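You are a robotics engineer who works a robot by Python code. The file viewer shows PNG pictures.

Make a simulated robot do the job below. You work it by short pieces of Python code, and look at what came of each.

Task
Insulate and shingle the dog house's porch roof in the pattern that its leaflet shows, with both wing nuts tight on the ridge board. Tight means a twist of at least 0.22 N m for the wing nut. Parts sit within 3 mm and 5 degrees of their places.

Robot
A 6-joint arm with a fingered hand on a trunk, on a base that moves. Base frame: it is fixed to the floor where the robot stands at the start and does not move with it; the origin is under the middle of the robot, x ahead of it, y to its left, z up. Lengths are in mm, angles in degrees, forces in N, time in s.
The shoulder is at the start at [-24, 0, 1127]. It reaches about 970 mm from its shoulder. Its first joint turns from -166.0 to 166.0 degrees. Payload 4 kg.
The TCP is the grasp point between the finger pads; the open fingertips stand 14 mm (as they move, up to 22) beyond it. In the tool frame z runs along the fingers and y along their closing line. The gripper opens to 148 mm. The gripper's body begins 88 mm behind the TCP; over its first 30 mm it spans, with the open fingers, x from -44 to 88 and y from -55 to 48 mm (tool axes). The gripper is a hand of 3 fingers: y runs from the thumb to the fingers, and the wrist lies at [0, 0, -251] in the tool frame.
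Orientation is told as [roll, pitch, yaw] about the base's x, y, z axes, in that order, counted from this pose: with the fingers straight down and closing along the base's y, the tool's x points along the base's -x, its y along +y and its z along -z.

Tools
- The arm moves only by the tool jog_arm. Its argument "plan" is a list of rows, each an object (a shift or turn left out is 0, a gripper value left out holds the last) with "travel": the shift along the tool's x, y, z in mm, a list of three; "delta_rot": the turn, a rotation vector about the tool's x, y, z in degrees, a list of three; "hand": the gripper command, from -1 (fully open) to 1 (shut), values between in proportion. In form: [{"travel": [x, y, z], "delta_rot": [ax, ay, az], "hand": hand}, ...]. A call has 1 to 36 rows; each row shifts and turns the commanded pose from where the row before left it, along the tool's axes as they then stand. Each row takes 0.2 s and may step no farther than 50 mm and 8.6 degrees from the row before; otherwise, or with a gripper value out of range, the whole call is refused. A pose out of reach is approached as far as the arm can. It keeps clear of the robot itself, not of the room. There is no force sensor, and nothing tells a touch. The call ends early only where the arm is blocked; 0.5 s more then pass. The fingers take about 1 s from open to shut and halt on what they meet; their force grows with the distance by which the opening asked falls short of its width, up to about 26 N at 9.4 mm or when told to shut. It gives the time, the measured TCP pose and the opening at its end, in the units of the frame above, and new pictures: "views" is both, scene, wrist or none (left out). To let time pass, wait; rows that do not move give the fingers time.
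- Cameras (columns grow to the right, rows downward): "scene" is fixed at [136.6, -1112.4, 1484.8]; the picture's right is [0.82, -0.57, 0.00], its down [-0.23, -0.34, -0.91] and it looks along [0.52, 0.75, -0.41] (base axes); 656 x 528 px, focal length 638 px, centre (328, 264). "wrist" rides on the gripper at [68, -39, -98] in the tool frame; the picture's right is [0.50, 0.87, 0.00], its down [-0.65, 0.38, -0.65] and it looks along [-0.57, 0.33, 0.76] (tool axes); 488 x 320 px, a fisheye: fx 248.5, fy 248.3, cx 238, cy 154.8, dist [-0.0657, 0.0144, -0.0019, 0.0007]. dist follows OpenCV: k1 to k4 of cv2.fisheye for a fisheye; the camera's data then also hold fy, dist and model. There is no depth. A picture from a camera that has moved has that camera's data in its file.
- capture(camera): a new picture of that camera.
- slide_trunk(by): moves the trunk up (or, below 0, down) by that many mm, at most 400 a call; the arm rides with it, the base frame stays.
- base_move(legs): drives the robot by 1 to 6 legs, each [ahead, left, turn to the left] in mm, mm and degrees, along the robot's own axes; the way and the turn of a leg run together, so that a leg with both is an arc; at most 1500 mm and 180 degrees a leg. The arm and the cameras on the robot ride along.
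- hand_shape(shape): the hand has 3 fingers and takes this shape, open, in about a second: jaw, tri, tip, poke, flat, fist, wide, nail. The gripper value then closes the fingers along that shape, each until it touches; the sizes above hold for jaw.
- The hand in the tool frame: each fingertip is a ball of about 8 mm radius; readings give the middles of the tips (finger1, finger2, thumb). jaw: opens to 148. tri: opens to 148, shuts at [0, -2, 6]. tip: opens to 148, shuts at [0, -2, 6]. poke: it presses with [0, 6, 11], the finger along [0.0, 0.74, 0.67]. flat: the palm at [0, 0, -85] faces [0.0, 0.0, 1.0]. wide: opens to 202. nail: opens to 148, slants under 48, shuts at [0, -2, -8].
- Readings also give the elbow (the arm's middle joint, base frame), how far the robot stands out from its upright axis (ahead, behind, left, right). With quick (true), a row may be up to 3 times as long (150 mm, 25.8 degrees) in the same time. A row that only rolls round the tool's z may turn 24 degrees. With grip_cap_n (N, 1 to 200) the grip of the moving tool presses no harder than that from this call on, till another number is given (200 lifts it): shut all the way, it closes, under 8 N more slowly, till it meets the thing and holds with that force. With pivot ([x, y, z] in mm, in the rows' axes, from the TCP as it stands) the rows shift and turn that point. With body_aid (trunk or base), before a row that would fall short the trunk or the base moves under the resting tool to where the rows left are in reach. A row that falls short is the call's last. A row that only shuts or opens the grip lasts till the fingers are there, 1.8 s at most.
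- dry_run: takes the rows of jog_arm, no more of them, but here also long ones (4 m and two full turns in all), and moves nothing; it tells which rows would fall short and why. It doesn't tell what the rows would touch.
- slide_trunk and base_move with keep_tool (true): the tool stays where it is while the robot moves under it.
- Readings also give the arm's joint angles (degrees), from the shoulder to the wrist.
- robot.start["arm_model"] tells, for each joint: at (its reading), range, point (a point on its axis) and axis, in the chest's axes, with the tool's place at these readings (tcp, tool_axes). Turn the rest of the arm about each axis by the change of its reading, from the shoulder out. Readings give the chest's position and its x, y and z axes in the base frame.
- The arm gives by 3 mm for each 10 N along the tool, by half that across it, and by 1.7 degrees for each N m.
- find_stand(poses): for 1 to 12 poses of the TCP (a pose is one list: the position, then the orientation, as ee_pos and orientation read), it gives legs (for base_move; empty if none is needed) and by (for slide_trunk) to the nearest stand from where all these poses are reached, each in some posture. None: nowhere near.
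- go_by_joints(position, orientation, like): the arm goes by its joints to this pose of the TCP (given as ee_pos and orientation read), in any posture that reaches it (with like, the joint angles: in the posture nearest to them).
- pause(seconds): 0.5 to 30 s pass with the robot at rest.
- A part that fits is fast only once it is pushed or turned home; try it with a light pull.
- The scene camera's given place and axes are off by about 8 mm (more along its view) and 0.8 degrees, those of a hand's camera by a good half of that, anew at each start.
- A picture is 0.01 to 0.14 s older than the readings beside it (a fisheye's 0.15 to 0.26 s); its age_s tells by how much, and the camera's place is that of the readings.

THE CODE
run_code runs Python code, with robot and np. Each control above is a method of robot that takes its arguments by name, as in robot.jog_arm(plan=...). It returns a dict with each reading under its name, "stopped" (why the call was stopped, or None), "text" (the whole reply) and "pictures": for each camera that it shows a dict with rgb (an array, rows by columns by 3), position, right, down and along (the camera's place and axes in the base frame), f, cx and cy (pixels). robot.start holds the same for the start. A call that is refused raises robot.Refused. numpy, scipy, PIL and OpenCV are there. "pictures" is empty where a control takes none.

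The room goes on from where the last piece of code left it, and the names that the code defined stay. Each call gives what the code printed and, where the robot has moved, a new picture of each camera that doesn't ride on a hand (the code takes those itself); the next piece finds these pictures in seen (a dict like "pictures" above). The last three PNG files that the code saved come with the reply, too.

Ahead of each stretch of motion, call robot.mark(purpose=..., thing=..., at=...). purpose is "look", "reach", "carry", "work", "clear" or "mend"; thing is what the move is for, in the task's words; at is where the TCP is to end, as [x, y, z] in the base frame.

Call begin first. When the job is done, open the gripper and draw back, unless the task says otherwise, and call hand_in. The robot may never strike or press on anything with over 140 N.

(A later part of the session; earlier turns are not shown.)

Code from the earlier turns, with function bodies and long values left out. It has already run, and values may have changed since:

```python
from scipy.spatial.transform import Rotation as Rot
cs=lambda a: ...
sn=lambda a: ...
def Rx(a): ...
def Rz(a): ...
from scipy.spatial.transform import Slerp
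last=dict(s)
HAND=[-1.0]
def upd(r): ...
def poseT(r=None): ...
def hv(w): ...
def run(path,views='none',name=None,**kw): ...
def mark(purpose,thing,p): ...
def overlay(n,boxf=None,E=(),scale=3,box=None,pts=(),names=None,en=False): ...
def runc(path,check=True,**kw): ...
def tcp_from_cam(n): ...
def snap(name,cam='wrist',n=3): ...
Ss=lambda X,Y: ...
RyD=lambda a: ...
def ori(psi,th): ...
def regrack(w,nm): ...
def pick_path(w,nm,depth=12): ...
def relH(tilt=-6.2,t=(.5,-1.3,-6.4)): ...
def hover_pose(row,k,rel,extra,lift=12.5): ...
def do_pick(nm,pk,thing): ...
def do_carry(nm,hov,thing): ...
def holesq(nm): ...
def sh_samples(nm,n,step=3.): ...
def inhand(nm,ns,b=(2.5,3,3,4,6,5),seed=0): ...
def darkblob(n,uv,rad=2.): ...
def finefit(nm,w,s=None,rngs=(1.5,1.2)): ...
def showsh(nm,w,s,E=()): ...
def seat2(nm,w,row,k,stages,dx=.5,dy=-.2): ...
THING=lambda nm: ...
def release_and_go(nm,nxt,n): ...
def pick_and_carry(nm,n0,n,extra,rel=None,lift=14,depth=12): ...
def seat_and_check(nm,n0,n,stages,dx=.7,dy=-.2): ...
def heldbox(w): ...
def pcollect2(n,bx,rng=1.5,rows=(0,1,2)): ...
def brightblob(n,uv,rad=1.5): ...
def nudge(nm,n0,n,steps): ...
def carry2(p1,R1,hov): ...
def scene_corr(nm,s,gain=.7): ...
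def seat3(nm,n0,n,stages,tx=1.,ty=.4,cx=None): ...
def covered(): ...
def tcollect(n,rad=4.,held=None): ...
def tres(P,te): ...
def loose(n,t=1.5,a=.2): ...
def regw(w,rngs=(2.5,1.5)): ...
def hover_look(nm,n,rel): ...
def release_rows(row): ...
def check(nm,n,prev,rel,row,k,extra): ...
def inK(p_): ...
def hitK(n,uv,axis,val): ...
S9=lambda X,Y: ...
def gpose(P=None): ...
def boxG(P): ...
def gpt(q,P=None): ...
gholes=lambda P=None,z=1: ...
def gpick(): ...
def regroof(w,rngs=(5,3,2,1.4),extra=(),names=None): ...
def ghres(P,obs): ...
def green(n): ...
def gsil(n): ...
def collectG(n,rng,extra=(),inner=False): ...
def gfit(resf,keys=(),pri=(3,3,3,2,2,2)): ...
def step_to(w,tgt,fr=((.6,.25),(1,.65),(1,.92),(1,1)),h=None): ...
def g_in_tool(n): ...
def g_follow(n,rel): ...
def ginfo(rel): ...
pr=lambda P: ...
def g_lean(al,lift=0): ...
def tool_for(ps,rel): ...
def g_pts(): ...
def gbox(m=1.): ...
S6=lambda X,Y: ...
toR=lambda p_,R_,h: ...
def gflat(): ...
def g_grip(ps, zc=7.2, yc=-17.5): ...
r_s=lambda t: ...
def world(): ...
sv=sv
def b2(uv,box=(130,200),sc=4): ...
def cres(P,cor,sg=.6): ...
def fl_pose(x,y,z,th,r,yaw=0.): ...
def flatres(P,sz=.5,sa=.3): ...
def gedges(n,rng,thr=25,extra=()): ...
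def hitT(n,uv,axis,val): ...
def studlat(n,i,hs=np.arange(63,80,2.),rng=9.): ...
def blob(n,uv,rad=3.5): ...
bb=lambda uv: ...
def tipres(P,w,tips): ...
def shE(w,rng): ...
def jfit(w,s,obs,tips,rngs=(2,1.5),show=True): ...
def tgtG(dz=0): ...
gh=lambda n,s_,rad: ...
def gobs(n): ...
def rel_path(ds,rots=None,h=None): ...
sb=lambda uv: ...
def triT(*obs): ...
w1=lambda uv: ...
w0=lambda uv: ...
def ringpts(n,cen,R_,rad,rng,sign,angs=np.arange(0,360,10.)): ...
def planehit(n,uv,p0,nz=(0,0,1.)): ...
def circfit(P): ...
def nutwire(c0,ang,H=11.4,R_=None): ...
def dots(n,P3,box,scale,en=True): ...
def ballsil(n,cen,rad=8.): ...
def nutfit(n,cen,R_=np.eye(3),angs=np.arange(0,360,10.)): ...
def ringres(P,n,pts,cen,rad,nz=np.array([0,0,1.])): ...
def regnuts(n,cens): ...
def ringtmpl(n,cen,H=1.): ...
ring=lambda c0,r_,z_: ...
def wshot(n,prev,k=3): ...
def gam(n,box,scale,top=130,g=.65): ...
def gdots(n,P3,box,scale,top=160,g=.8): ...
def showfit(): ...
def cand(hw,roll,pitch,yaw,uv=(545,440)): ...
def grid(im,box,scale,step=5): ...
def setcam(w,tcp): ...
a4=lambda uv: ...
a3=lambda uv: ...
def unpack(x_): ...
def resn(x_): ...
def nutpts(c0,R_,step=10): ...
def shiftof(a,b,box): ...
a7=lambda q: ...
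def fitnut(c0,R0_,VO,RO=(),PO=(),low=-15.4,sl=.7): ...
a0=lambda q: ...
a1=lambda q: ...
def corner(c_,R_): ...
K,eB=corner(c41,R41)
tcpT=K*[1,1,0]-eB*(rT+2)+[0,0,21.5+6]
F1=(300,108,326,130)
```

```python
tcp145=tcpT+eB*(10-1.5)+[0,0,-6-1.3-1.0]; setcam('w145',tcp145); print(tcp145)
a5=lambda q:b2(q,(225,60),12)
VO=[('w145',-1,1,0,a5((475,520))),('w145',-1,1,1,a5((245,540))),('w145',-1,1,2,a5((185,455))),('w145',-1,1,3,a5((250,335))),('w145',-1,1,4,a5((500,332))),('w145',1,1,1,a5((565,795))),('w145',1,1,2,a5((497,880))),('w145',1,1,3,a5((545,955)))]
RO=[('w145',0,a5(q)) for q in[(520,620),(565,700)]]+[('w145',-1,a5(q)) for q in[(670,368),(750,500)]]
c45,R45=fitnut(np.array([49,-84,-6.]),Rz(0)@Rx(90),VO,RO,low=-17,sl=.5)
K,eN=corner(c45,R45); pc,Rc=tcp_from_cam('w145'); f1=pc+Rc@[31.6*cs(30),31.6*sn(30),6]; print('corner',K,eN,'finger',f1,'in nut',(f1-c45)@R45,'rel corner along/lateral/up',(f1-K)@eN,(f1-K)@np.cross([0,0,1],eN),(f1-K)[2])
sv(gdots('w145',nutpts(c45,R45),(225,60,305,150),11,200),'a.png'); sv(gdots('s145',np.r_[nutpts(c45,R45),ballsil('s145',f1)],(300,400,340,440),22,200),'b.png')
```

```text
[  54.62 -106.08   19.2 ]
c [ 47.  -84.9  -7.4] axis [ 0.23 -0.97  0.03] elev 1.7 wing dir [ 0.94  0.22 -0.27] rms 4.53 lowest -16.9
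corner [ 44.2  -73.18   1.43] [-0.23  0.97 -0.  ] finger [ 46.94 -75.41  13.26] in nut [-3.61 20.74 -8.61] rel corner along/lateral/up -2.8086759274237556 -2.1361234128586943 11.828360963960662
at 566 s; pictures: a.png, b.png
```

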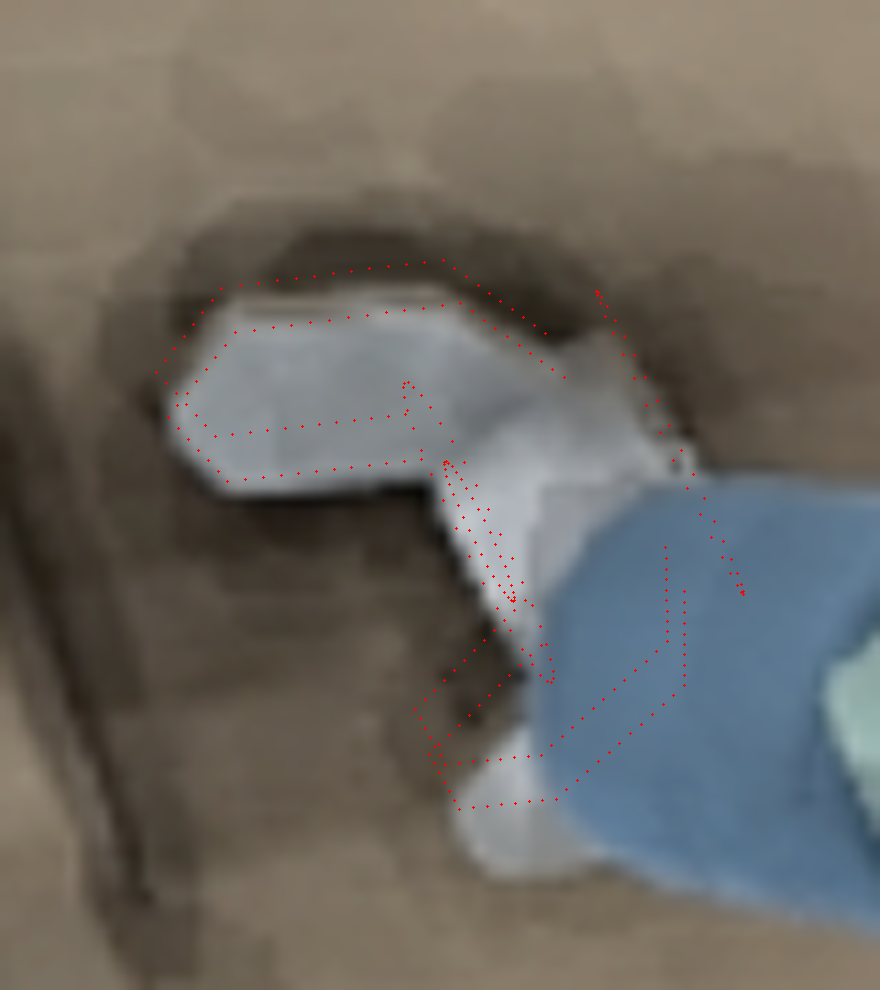

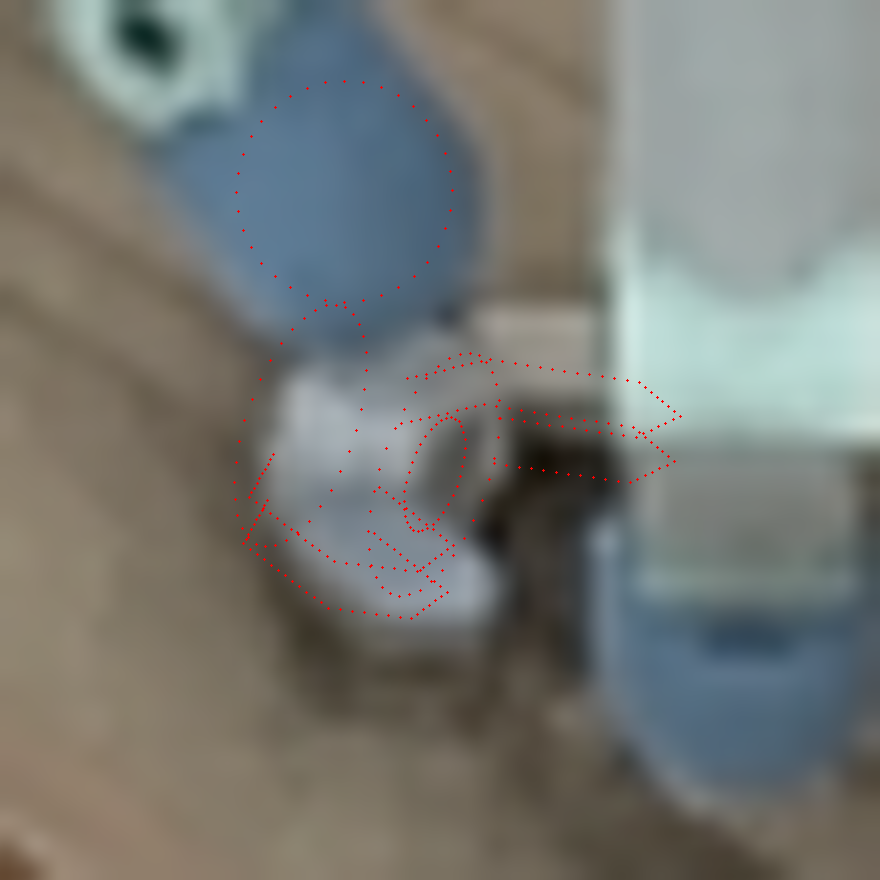

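```python
VO=[('w145',-1,1,0,a5((475,520))),('w145',-1,1,1,a5((245,540))),('w145',-1,1,2,a5((185,455))),('w145',-1,1,3,a5((250,335))),('w145',-1,1,4,a5((500,332))),('w145',1,1,1,a5((500,885))),('w145',1,1,2,a5((540,955)))]
c45,R45=fitnut(np.array([49,-84,-7.5]),Rz(13)@Rx(90),VO,RO,low=-17,sl=.5)
K,eN=corner(c45,R45); print('corner',K,eN,'finger',f1,'in nut',(f1-c45)@R45,'rel corner along/lateral/up',(f1-K)@eN,(f1-K)@np.cross([0,0,1],eN),(f1-K)[2])
sv(gdots('w145',nutpts(c45,R45),(225,60,305,150),11,200),'a.png'); sv(gdots('s145',np.r_[nutpts(c45,R45),ballsil('s145',f1)],(300,400,340,440),22,200),'b.png')
```

```text
c [ 49.3 -84.4  -7.2] axis [ 0.26 -0.97  0.04] elev 2.1 wing dir [ 0.96  0.26 -0.09] rms 0.85 lowest -16.8
corner [ 46.12 -72.66   1.58] [-0.26  0.97 -0.  ] finger [ 46.94 -75.41  13.26] in nut [-1.76 20.69 -8.47] rel corner along/lateral/up -2.8765490125274713 -0.07132825087390117 11.679160611120139
at 566 s; pictures: a.png, b.png
```

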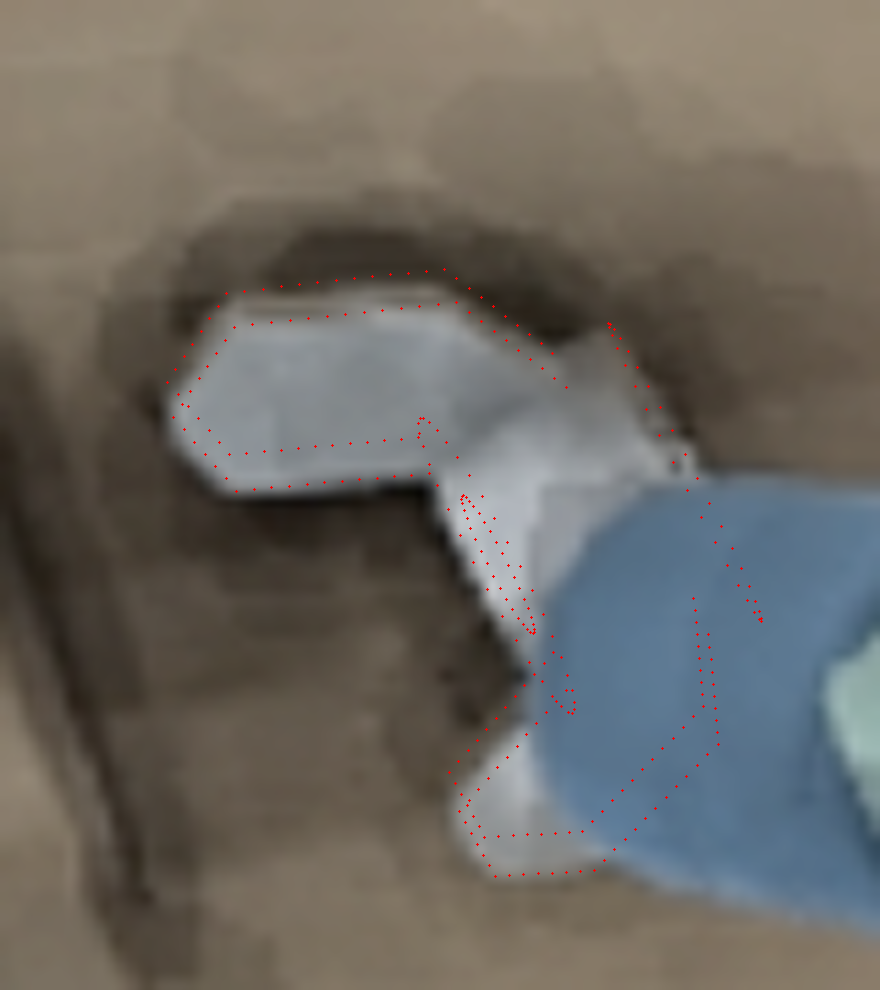

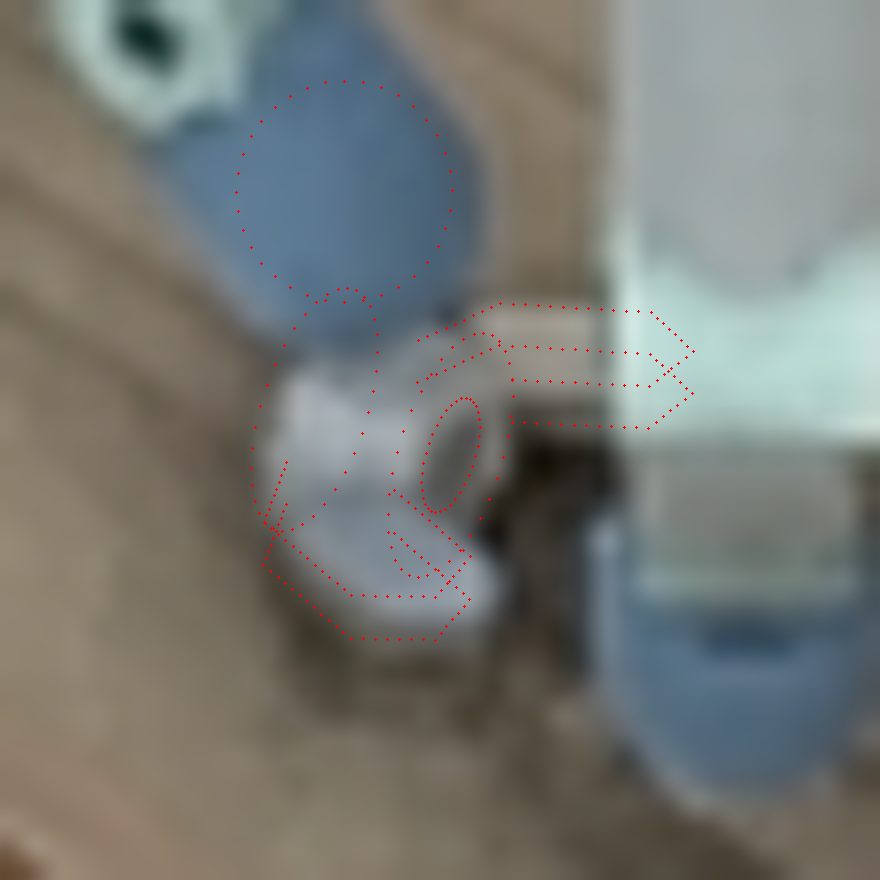

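```python
eB=eN.copy()
run(rel_path([eB*a+[0,0,z_] for a,z_ in[(-.3,-1.6),(-.3,-2.4),(1.5,-2.5),(3.3,-2.6),(5,-2.7)]])); wshot('146','145',8); snap('s146','scene',8)
print('f1',shiftof('w142','w146',F1))
sv(gam('w146',(225,60,305,150),11,200,.8),'a.png'); sv(gam('s146',(290,385,355,440),16,200,.8),'b.png')
```

```text
t 567.0 T [  56.95 -101.57   17.4 ] z [0.0, 0.0, -1.0] y [0.713, 0.701, 0.0] w 42.8 q [ 41.  35. 110.  10.  30. -94.] stop None
f1 (array([-0.36, -0.18], dtype=float32), 0.928)
at 570 s; pictures: scene, a.png, b.png
```

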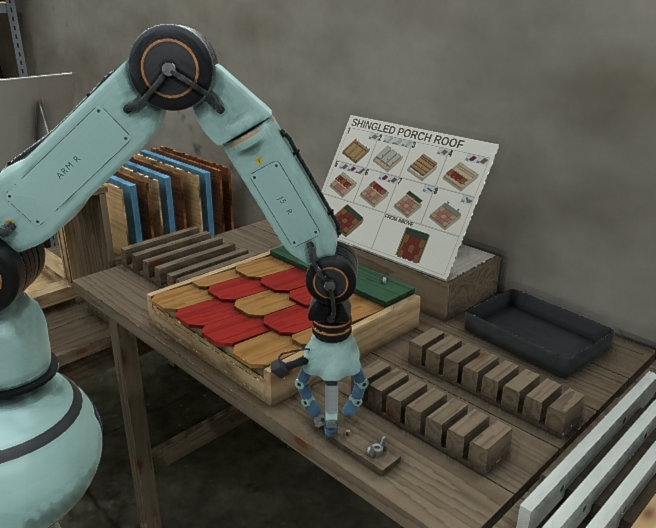

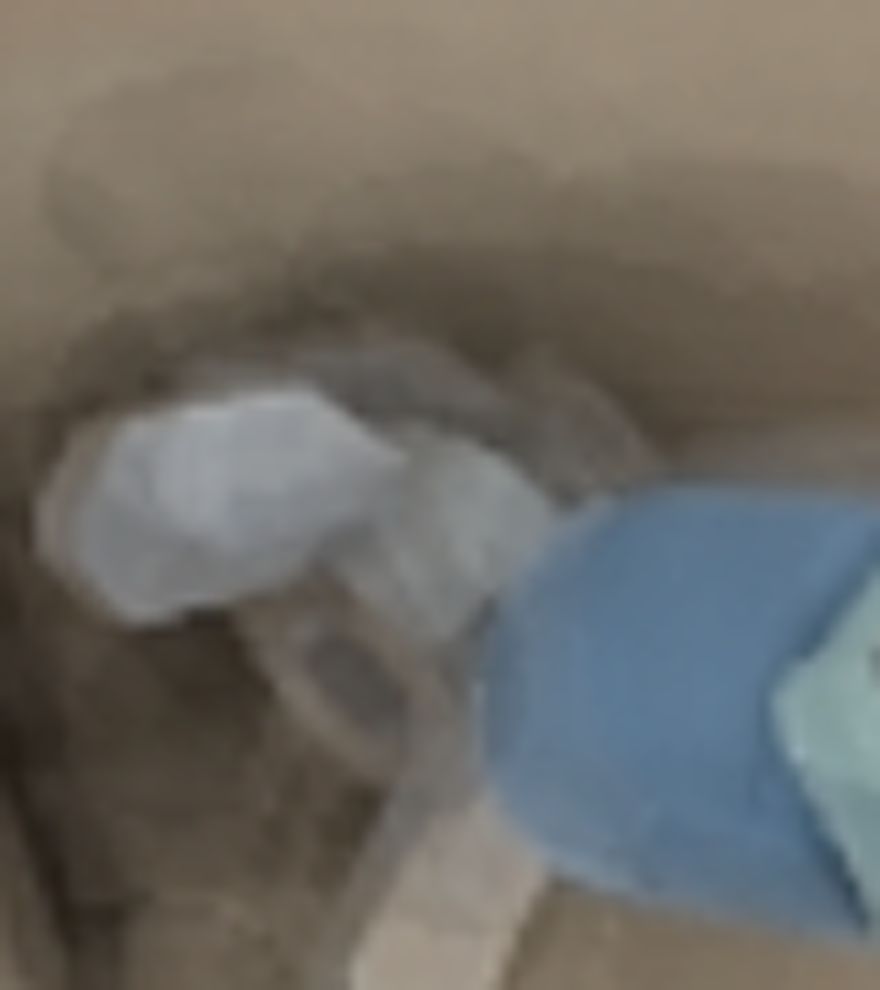

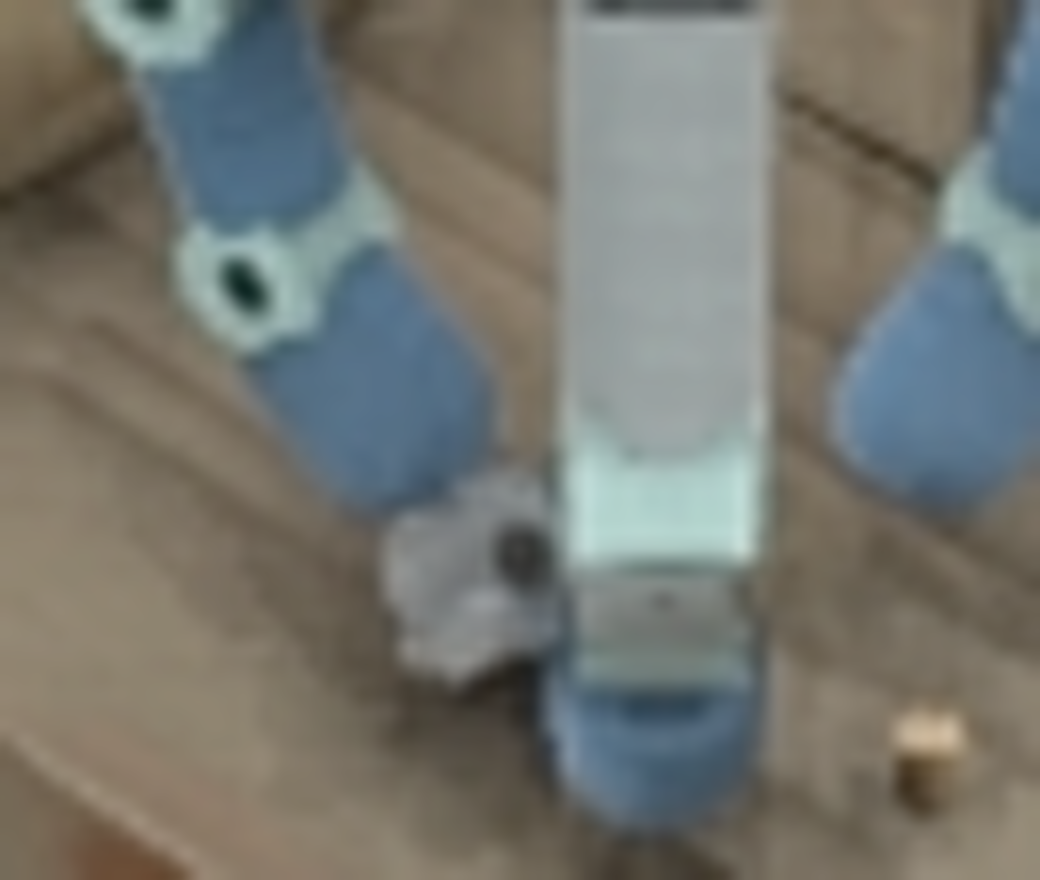

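```python
wshot('147','146',3); snap('s147','scene',4); print(last['time_s'],last['fingertips'])
print('f1',shiftof('w142','w147',F1))
sv(gam('w147',(215,70,305,170),10,200,.8),'a.png'); sv(gam('s147',(290,385,355,440),16,200,.8),'b.png')
```

```text
567.6 [[23.9, 13.7, 4.5], [-25.9, 14.9, 6.2], [0.6, -30.2, 5.7]]
f1 (array([-1.25, -0.1 ], dtype=float32), 0.988)
at 570 s; pictures: a.png, b.png
```

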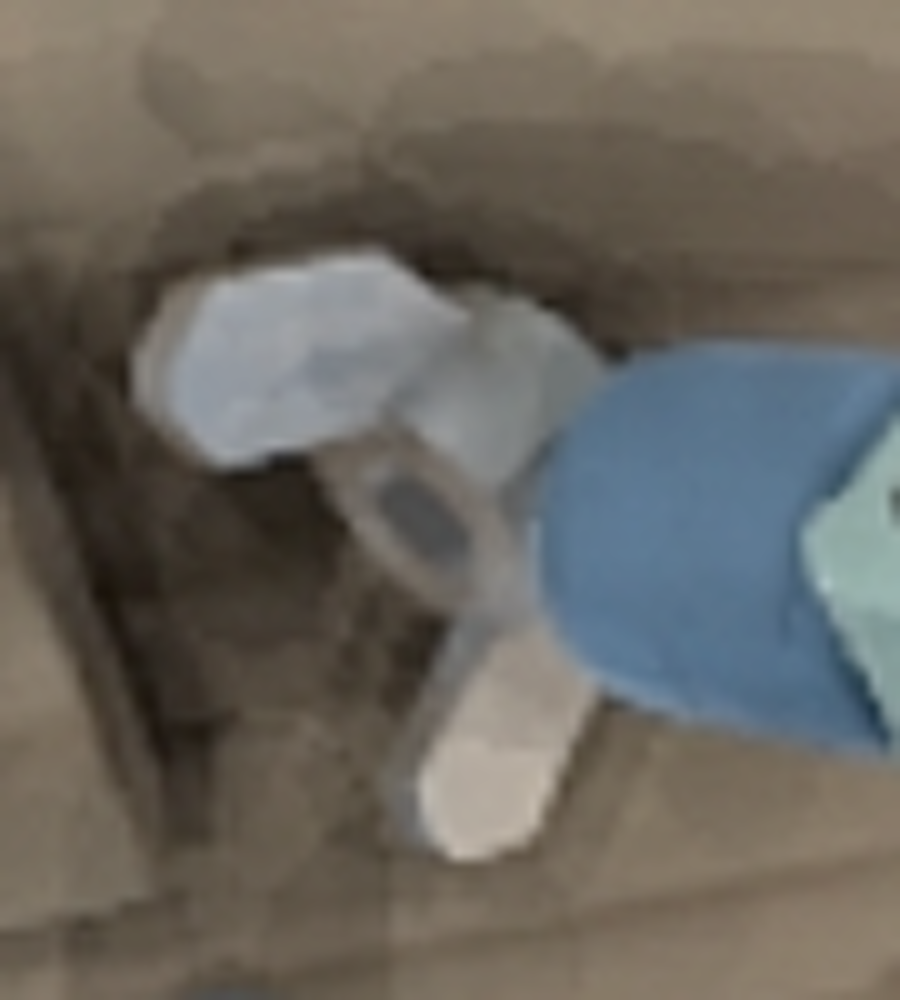

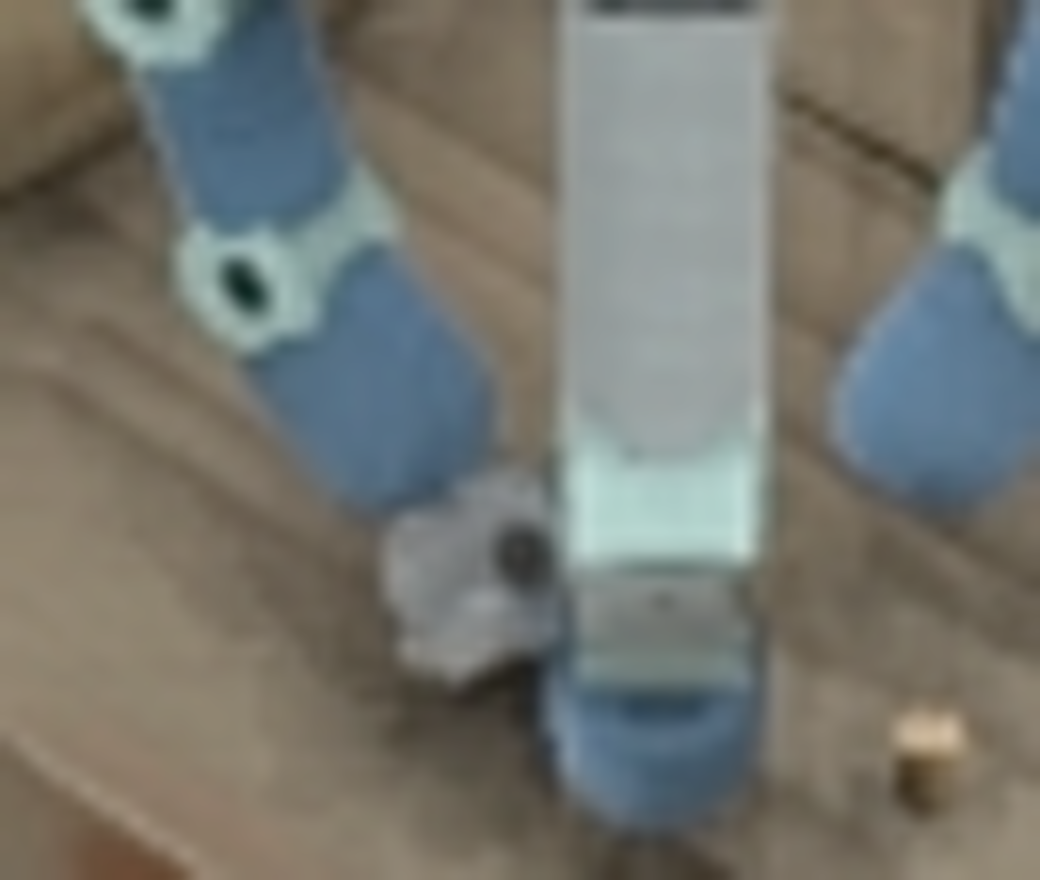

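```python
tcp147=tcp145+eB*5+[0,0,-2.7]; setcam('w147',tcp147)
a7=lambda q:b2(q,(215,70),10)
VO=[('w147',-1,1,0,a7((385,418))),('w147',-1,1,1,a7((222,468))),('w147',-1,1,2,a7((168,385))),('w147',-1,1,3,a7((210,290))),('w147',-1,1,4,a7((375,255))),('w147',-1,1,5,a7((470,320))),('w147',-1,-1,2,a7((132,372))),('w147',1,1,1,a7((422,785))),('w147',1,1,2,a7((450,858))),('w147',1,1,3,a7((525,845)))]
RO=[('w147',-1,a7(q)) for q in[(520,295),(590,350)]]+[('w147',0,a7(q)) for q in[(350,530),(410,590)]]
c47,R47=fitnut(np.array([49,-82,-3.]),Rz(13)@Rx(60),VO,RO,[('w147',[0,0,0],a7((425,520)))],low=-17,sl=.5)
K,eN=corner(c47,R47); pc,Rc=tcp_from_cam('w147'); f1=pc+Rc@[29.4*cs(30),29.4*sn(30),5]; ax=R47[:,2]; up_=(np.array([0,0,1.])-ax*ax[2]); up_/=np.linalg.norm(up_); piv=K-18.4*up_
print('eN',eN,'pivot',piv,'finger rel pivot along/lat/up',(f1-piv)@eN,(f1-piv)@np.cross([0,0,1],eN),(f1-piv)[2],'in nut: s',(f1-K)@ax,'radial',(f1-K)@up_)
sv(gdots('w147',nutpts(c47,R47),(215,70,305,170),10,200),'a.png')
```

```text
c [ 49.1 -88.7  -2.7] axis [ 0.15 -0.77  0.61] elev 37.9 wing dir [ 0.98  0.18 -0.02] rms 0.97 lowest -17.2
eN [-0.2   0.98 -0.  ] pivot [ 48.36 -85.1  -17.21] finger rel pivot along/lat/up 12.576223708094158 -0.3193123490782455 28.788905582183673 in nut: s 7.760928102377063 radial 12.04224831325127
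at 570 s; pictures: a.png
```

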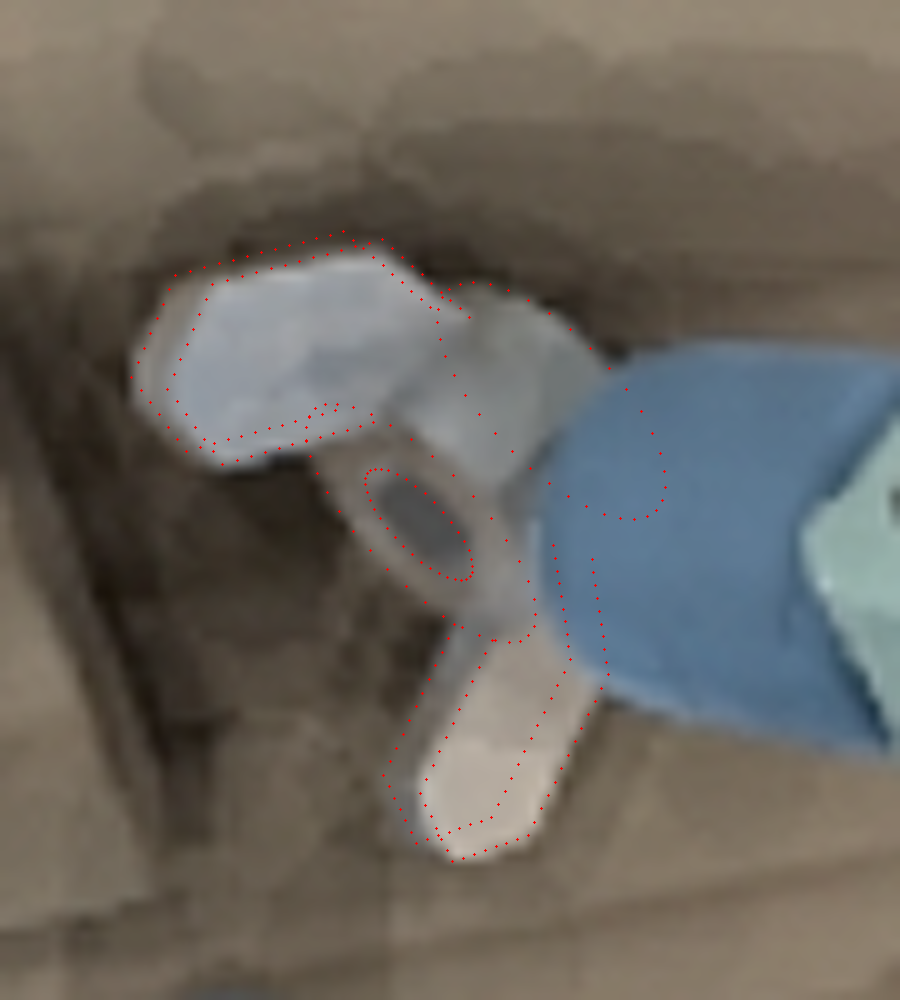

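```python
run(rel_path([eB*a+[0,0,z_] for a,z_ in[(.6,-.7),(1.5,-1.5),(2.3,-2.0)]])); upd(robot.pause(seconds=1)); wshot('148','147',3); snap('s148','scene',4); print(last['time_s'],last['fingertips'])
sv(gam('w148',(205,70,305,170),10,200,.8),'a.png')
```

```text
t 570.7 T [  54.58 -100.04   12.8 ] z [-0.0, -0.002, -1.0] y [0.713, 0.701, -0.002] w 43.0 q [ 41.  35. 110.  10.  29. -94.] stop None
572.2 [[25.8, 14.6, 5.8], [-25.9, 14.9, 6.2], [0.6, -30.2, 5.7]]
at 572 s; pictures: scene, a.png
```

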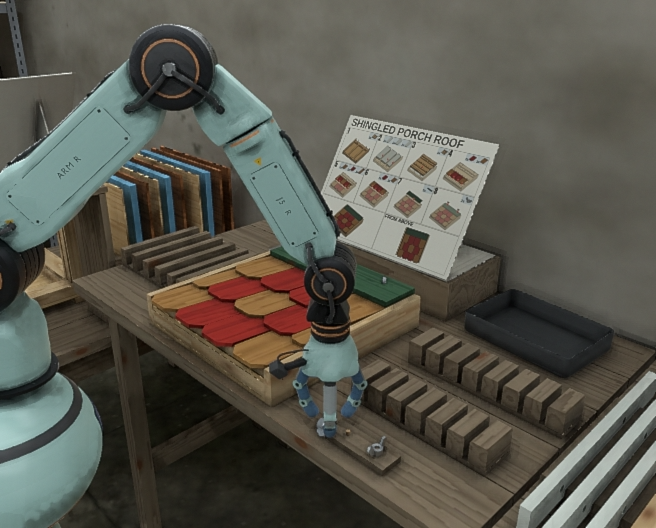

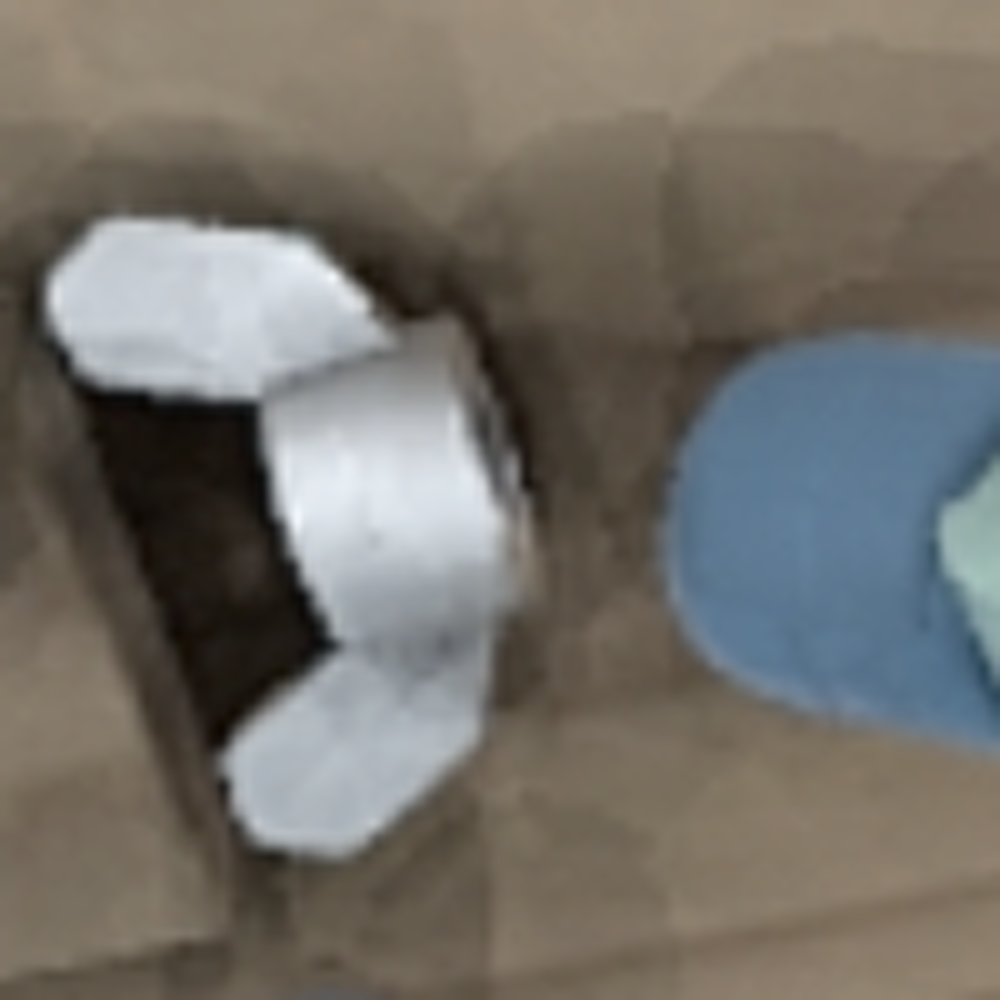

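```python
import math
def sim2d(step=12.,mu=.35,zc=7.85,v0=20.,k2=43.,e_damp=1.0,T_=.6,x0=.3):
    # body frame: a = forward (toward the base), b = up; origin at the centre of mass. step top at z=step for x<0
    hub=[(zc,-9.2),(zc,9.2),(zc-11.5,9.2),(zc-11.5,-9.2)]; wing=[(zc-3,-1.8),(zc-3,1.8),(zc-21.4,1.8),(zc-21.4,-1.8)]
    x,z,th,vx,vz,w=x0,step+9.2,0.,v0,0.,0.; dt=4e-5; kk=2.5e5; cc=2*math.sqrt(kk)*e_damp*.5; g=9810.; mx=0
    for it in range(int(T_/dt)):
        c,s=math.cos(th),math.sin(th); fx,fz,tq=0.,-g,0.; C=[]
        for a,b in hub+wing:
            rx,rz=a*c+b*s,-a*s+b*c; px,pz=x+rx,z+rz
            if pz<0: C.append((rx,rz,0,1,-pz))
            if px<0 and pz<step: C.append((rx,rz,0,1,step-pz) if step-pz<-px else (rx,rz,1,0,-px))
        rx,rz=-x,step-z; a,b=rx*c-rz*s,rx*s+rz*c
        for (a1_,b0_),(a0_,b1_) in((hub[0],hub[2]),(wing[0],wing[2])):
            if a0_<a<a1_ and b0_<b<b1_:
                d,na,nb=min((a-a0_,1,0),(a1_-a,-1,0),(b-b0_,0,1),(b1_-b,0,-1)); C.append((rx,rz,na*c+nb*s,-na*s+nb*c,d))
        for rx,rz,nx,nz,d in C:
            ux,uz=vx+w*rz,vz-w*rx; N=max(0,kk*d-cc*(ux*nx+uz*nz)); ut=ux*nz-uz*nx; Ft=-max(-mu*N,min(mu*N,3000*ut))
            Fx,Fz=N*nx+Ft*nz,N*nz-Ft*nx; fx+=Fx; fz+=Fz; tq+=Fx*rz-Fz*rx
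        if th<.05 and vx<v0 and z>step+8: vx=v0
        vx+=fx*dt; vz+=fz*dt; w+=tq/k2*dt; x+=vx*dt; z+=vz*dt; th+=w*dt; mx=max(mx,th)
    return round(math.degrees(th)),round(math.degrees(mx)),round(x)
for step in(8,10.5,12,15):
    print(step,[sim2d(step,mu,zc,v0,T_=.7) for mu in(.25,.4,.6) for zc,v0 in((7.85,10),(7.85,40),(9.3,10))])
```

```text
8 [(90, 92, 18), (90, 92, 18), (90, 91, 21), (90, 91, 16), (90, 91, 17), (90, 91, 17), (90, 92, 15), (90, 92, 15), (90, 91, 16)]
10.5 [(90, 92, 17), (90, 92, 17), (90, 93, 19), (90, 91, 14), (90, 91, 14), (90, 92, 17), (90, 91, 13), (90, 91, 13), (90, 94, 15)]
12 [(90, 91, 17), (90, 91, 17), (90, 92, 18), (90, 91, 14), (90, 91, 14), (90, 91, 15), (90, 91, 12), (90, 91, 12), (90, 92, 14)]
15 [(90, 91, 15), (90, 91, 15), (90, 91, 17), (90, 93, 12), (90, 93, 12), (90, 91, 12), (90, 95, 11), (90, 95, 11), (90, 92, 11)]
at 572 s; pictures: none, as the robot has not moved
```

```python
tcp148=tcp147+eB*2.3+[0,0,-2.0]; setcam('w148',tcp148); print(tcp148)
a8=lambda q:b2(q,(205,70),10)
VO=[('w148',-1,1,k,a8(q)) for k,q in enumerate([(262,400),(85,385),(45,300),(105,220),(310,238),(395,345)])]+[('w148',1,1,k,a8(q)) for k,q in enumerate([(335,648),(222,765),(245,835),(345,857),(482,735)])]
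RO=[('w148',0,a8(q)) for q in[(275,490),(300,580)]]+[('w148',-1,a8(q)) for q in[(452,318),(465,420),(495,520),(535,560)]]
c48,R48=fitnut(np.array([49,-97,-8.]),Rz(5)@Rx(90),VO,RO,low=-17.3,sl=.7)
K,eN=corner(c48,R48); print(K,eN); P3=nutpts(c48,R48); print('wing tips v',P3[:,1].min())
for q in[(25,375),(225,935)]: print('holder end',hitT('w148',a8(q),2,-5.5).round(1))
sv(gdots('w148',P3,(195,70,305,180),9,200),'a.png'); sv(overlay('w148',None,scale=2),'b.png')
```

```text
[ 52.72 -99.03  14.5 ]
c [ 46.7 -99.   -7.9] axis [ 0.03 -1.    0.03] elev 1.5 wing dir [0.98 0.04 0.17] rms 0.9 lowest -17.4
[ 46.28 -86.98   0.99] [-0.03  1.   -0.  ]
wing tips v -109.61820052718821
holder end [  31.  -111.2   -5.5]
holder end [  76.1 -113.4   -5.5]
at 572 s; pictures: a.png, b.png
```

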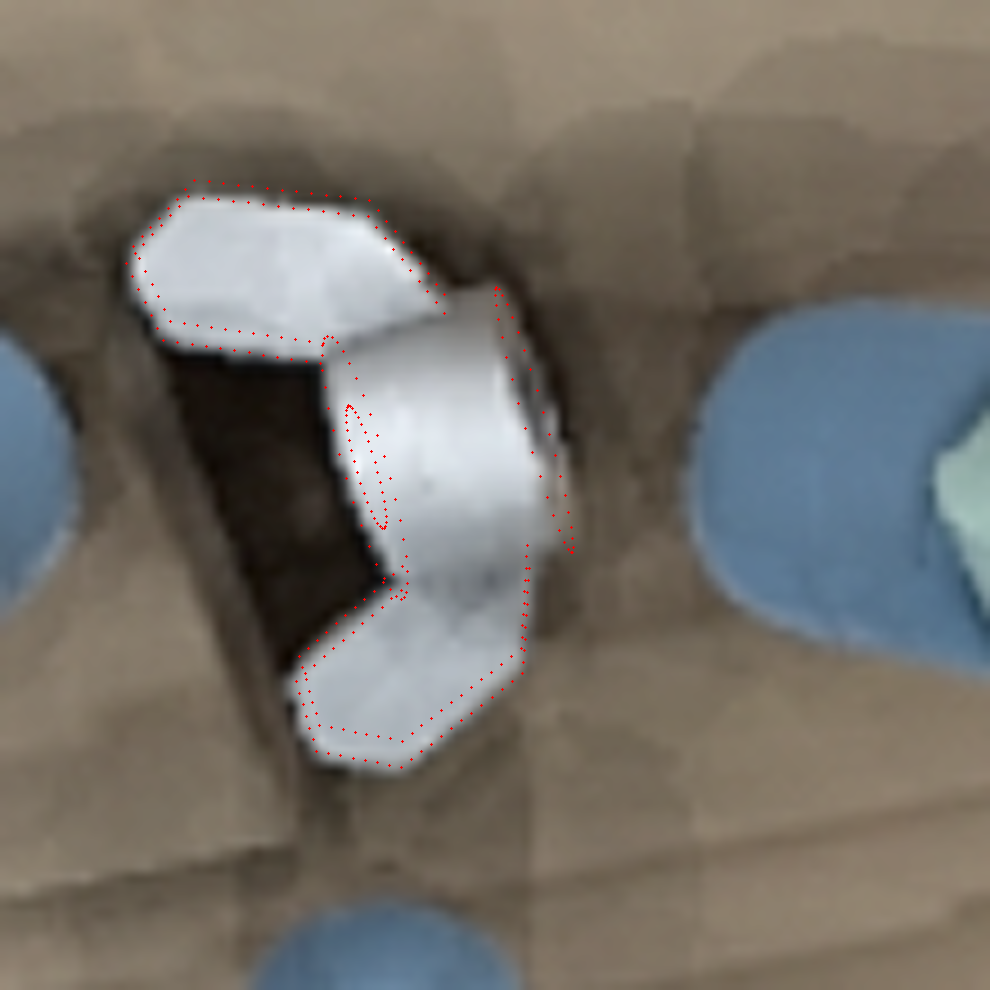

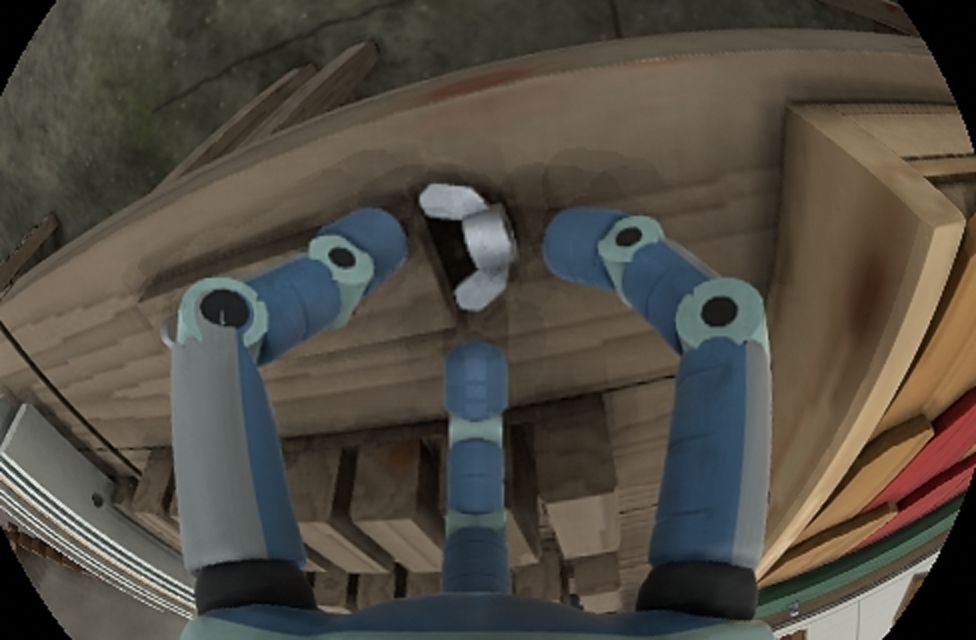

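```python
psi=np.degrees(np.arctan2(eN[1],eN[0]))-180; Rg=ori(psi,90); pc,Rc=tcp_from_cam('w148'); pa,Ra=poseT(); off=pc-pa; dR=Rg@Rc.T; sl=Slerp([0,1],Rot.from_matrix([Ra,dR@Ra])); print(psi)
def th_(v,h,r_): return np.array([c48[0],c48[1],0])+eN*(v-c48[1]+r_)+[0,0,h]-off
k0=th_(-121,16,29)
p_=[(pa,Ra,HAND[0])]+[(pa+(k0-pa)*[a,a,min(1,a*3)],sl(a).as_matrix(),hv(44-2*a)) for a in(.08,.25,.42,.59,.76,.92)]
p_+=[(th_(v,h,r_),dR@Ra,hv(2*(r_-8))) for v,h,r_ in[(-118,14.5,28),(-110,13.2,27),(-103,13,26),(-97,12.5,25),(-93.5,8.5,24),(-92.5,4,24),(-92.5,1.6,24)]]
mark('mend','wing nut',p_[-1][0]); runc(p_); upd(robot.pause(seconds=.5)); wshot('149','148',6); snap('s149','scene',6); tcp149=p_[-1][0]+off; setcam('w149',tcp149); print(tcp149,last['fingertips'])
sv(gam('w149',(175,85,305,205),8,200,.8),'a.png'); sv(gam('s149',(285,385,350,440),16,200,.8),'b.png')
```

```text
-88.13980526938239
rows 13 err 0.1 margin 30 max dq [1. 1. 1. 0. 1. 8.] end [  39.   35.  115.   11.   24. -141.]
t 575.2 T [ 47.96 -67.29   0.1 ] z [0.003, 0.0, -1.0] y [-0.038, 0.999, -0.0] w 32.6 q [  38.   35.  115.   12.   24. -141.] stop None
[ 45.68 -68.52   1.6 ] [[20.1, 11.9, 6.0], [-20.8, 12.1, 5.2], [0.2, -24.8, 6.3]]
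at 576 s; pictures: scene, a.png, b.png
```

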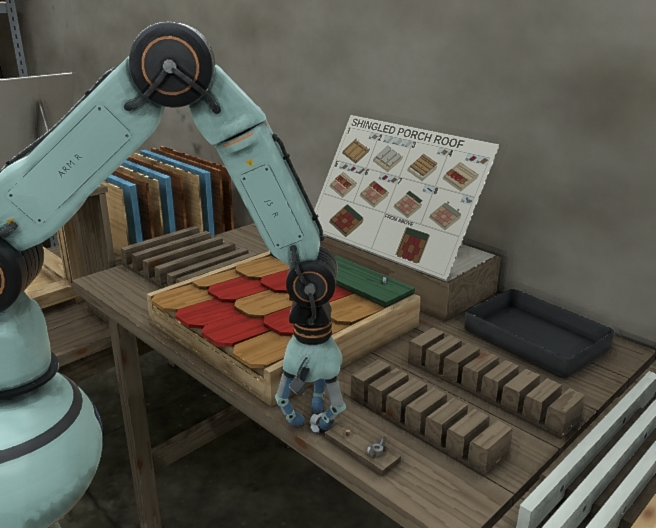

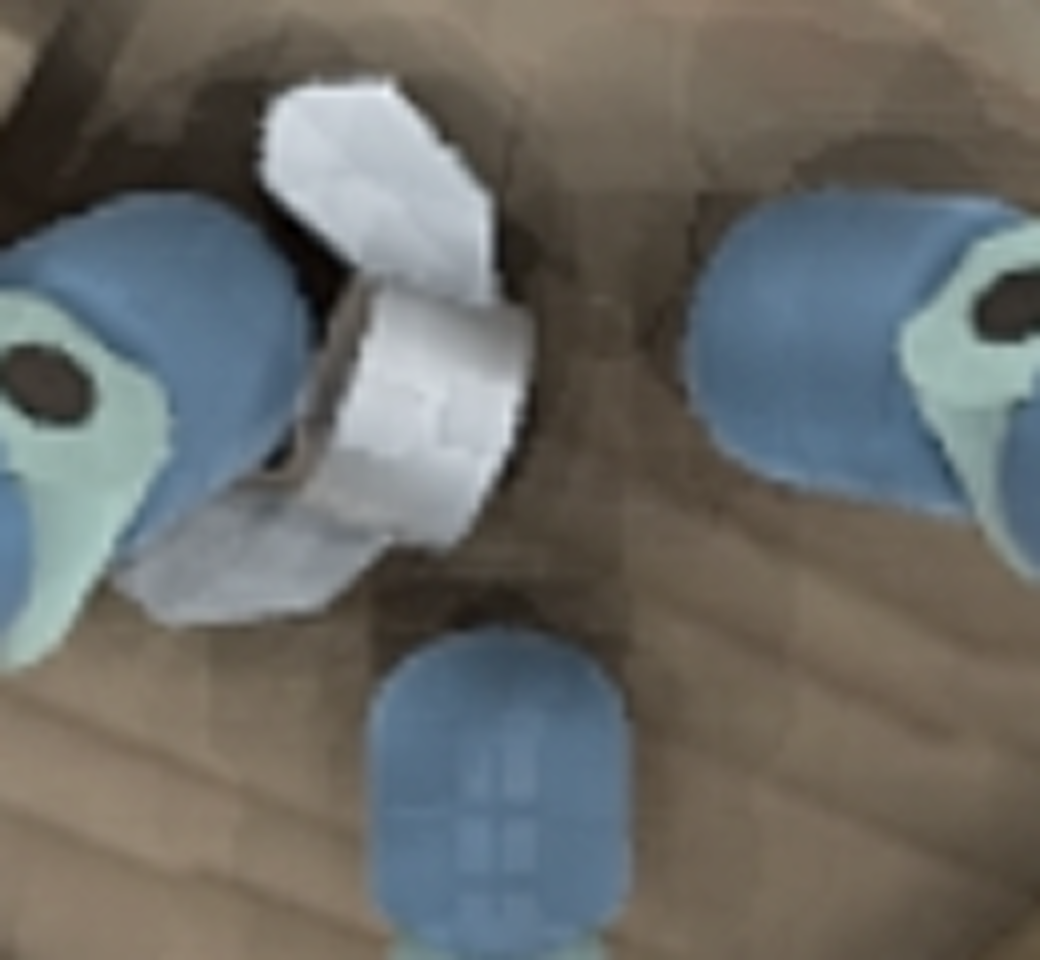

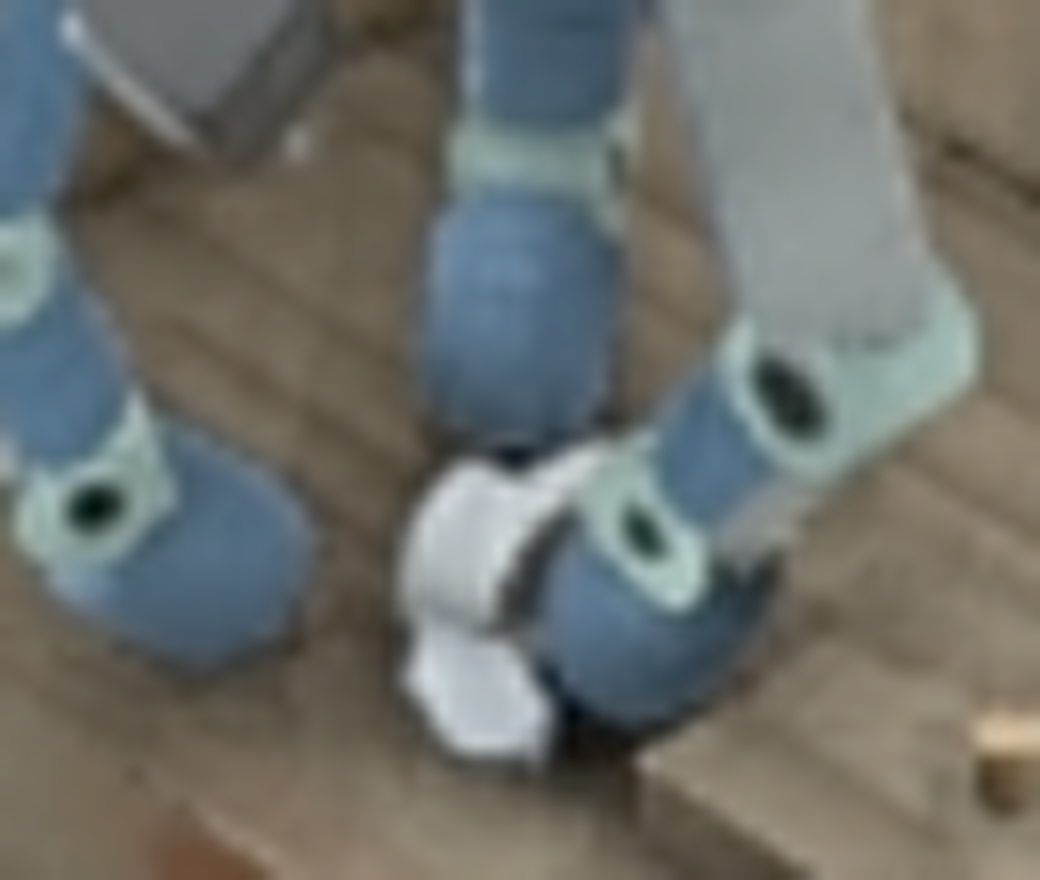

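```python
pa,Ra=poseT()
run([(pa,Ra,HAND[0]),(pa+[0,0,-.9],Ra,hv(28)),(pa+[0,0,-.9],Ra,hv(22)),(pa+[0,0,-.9],Ra,1)],grip_cap_n=6); upd(robot.pause(seconds=1)); print(last['fingertips']); wshot('150','149',3); snap('s150','scene',3); print(last['fingertips'])
sv(gam('w150',(175,85,305,205),8,200,.8),'a.png')
```

```text
t 578.2 T [ 48.03 -66.9   -0.8 ] z [0.003, 0.0, -1.0] y [-0.038, 0.999, -0.0] w 16.6 q [  38.   35.  115.   12.   24. -141.] stop None
[[8.4, 4.8, 2.9], [-7.6, 6.3, 4.6], [0.1, -14.9, 5.0]]
[[6.7, 4.8, 3.5], [-8.4, 4.8, 4.5], [0.1, -14.9, 5.0]]
at 580 s; pictures: scene, a.png
```

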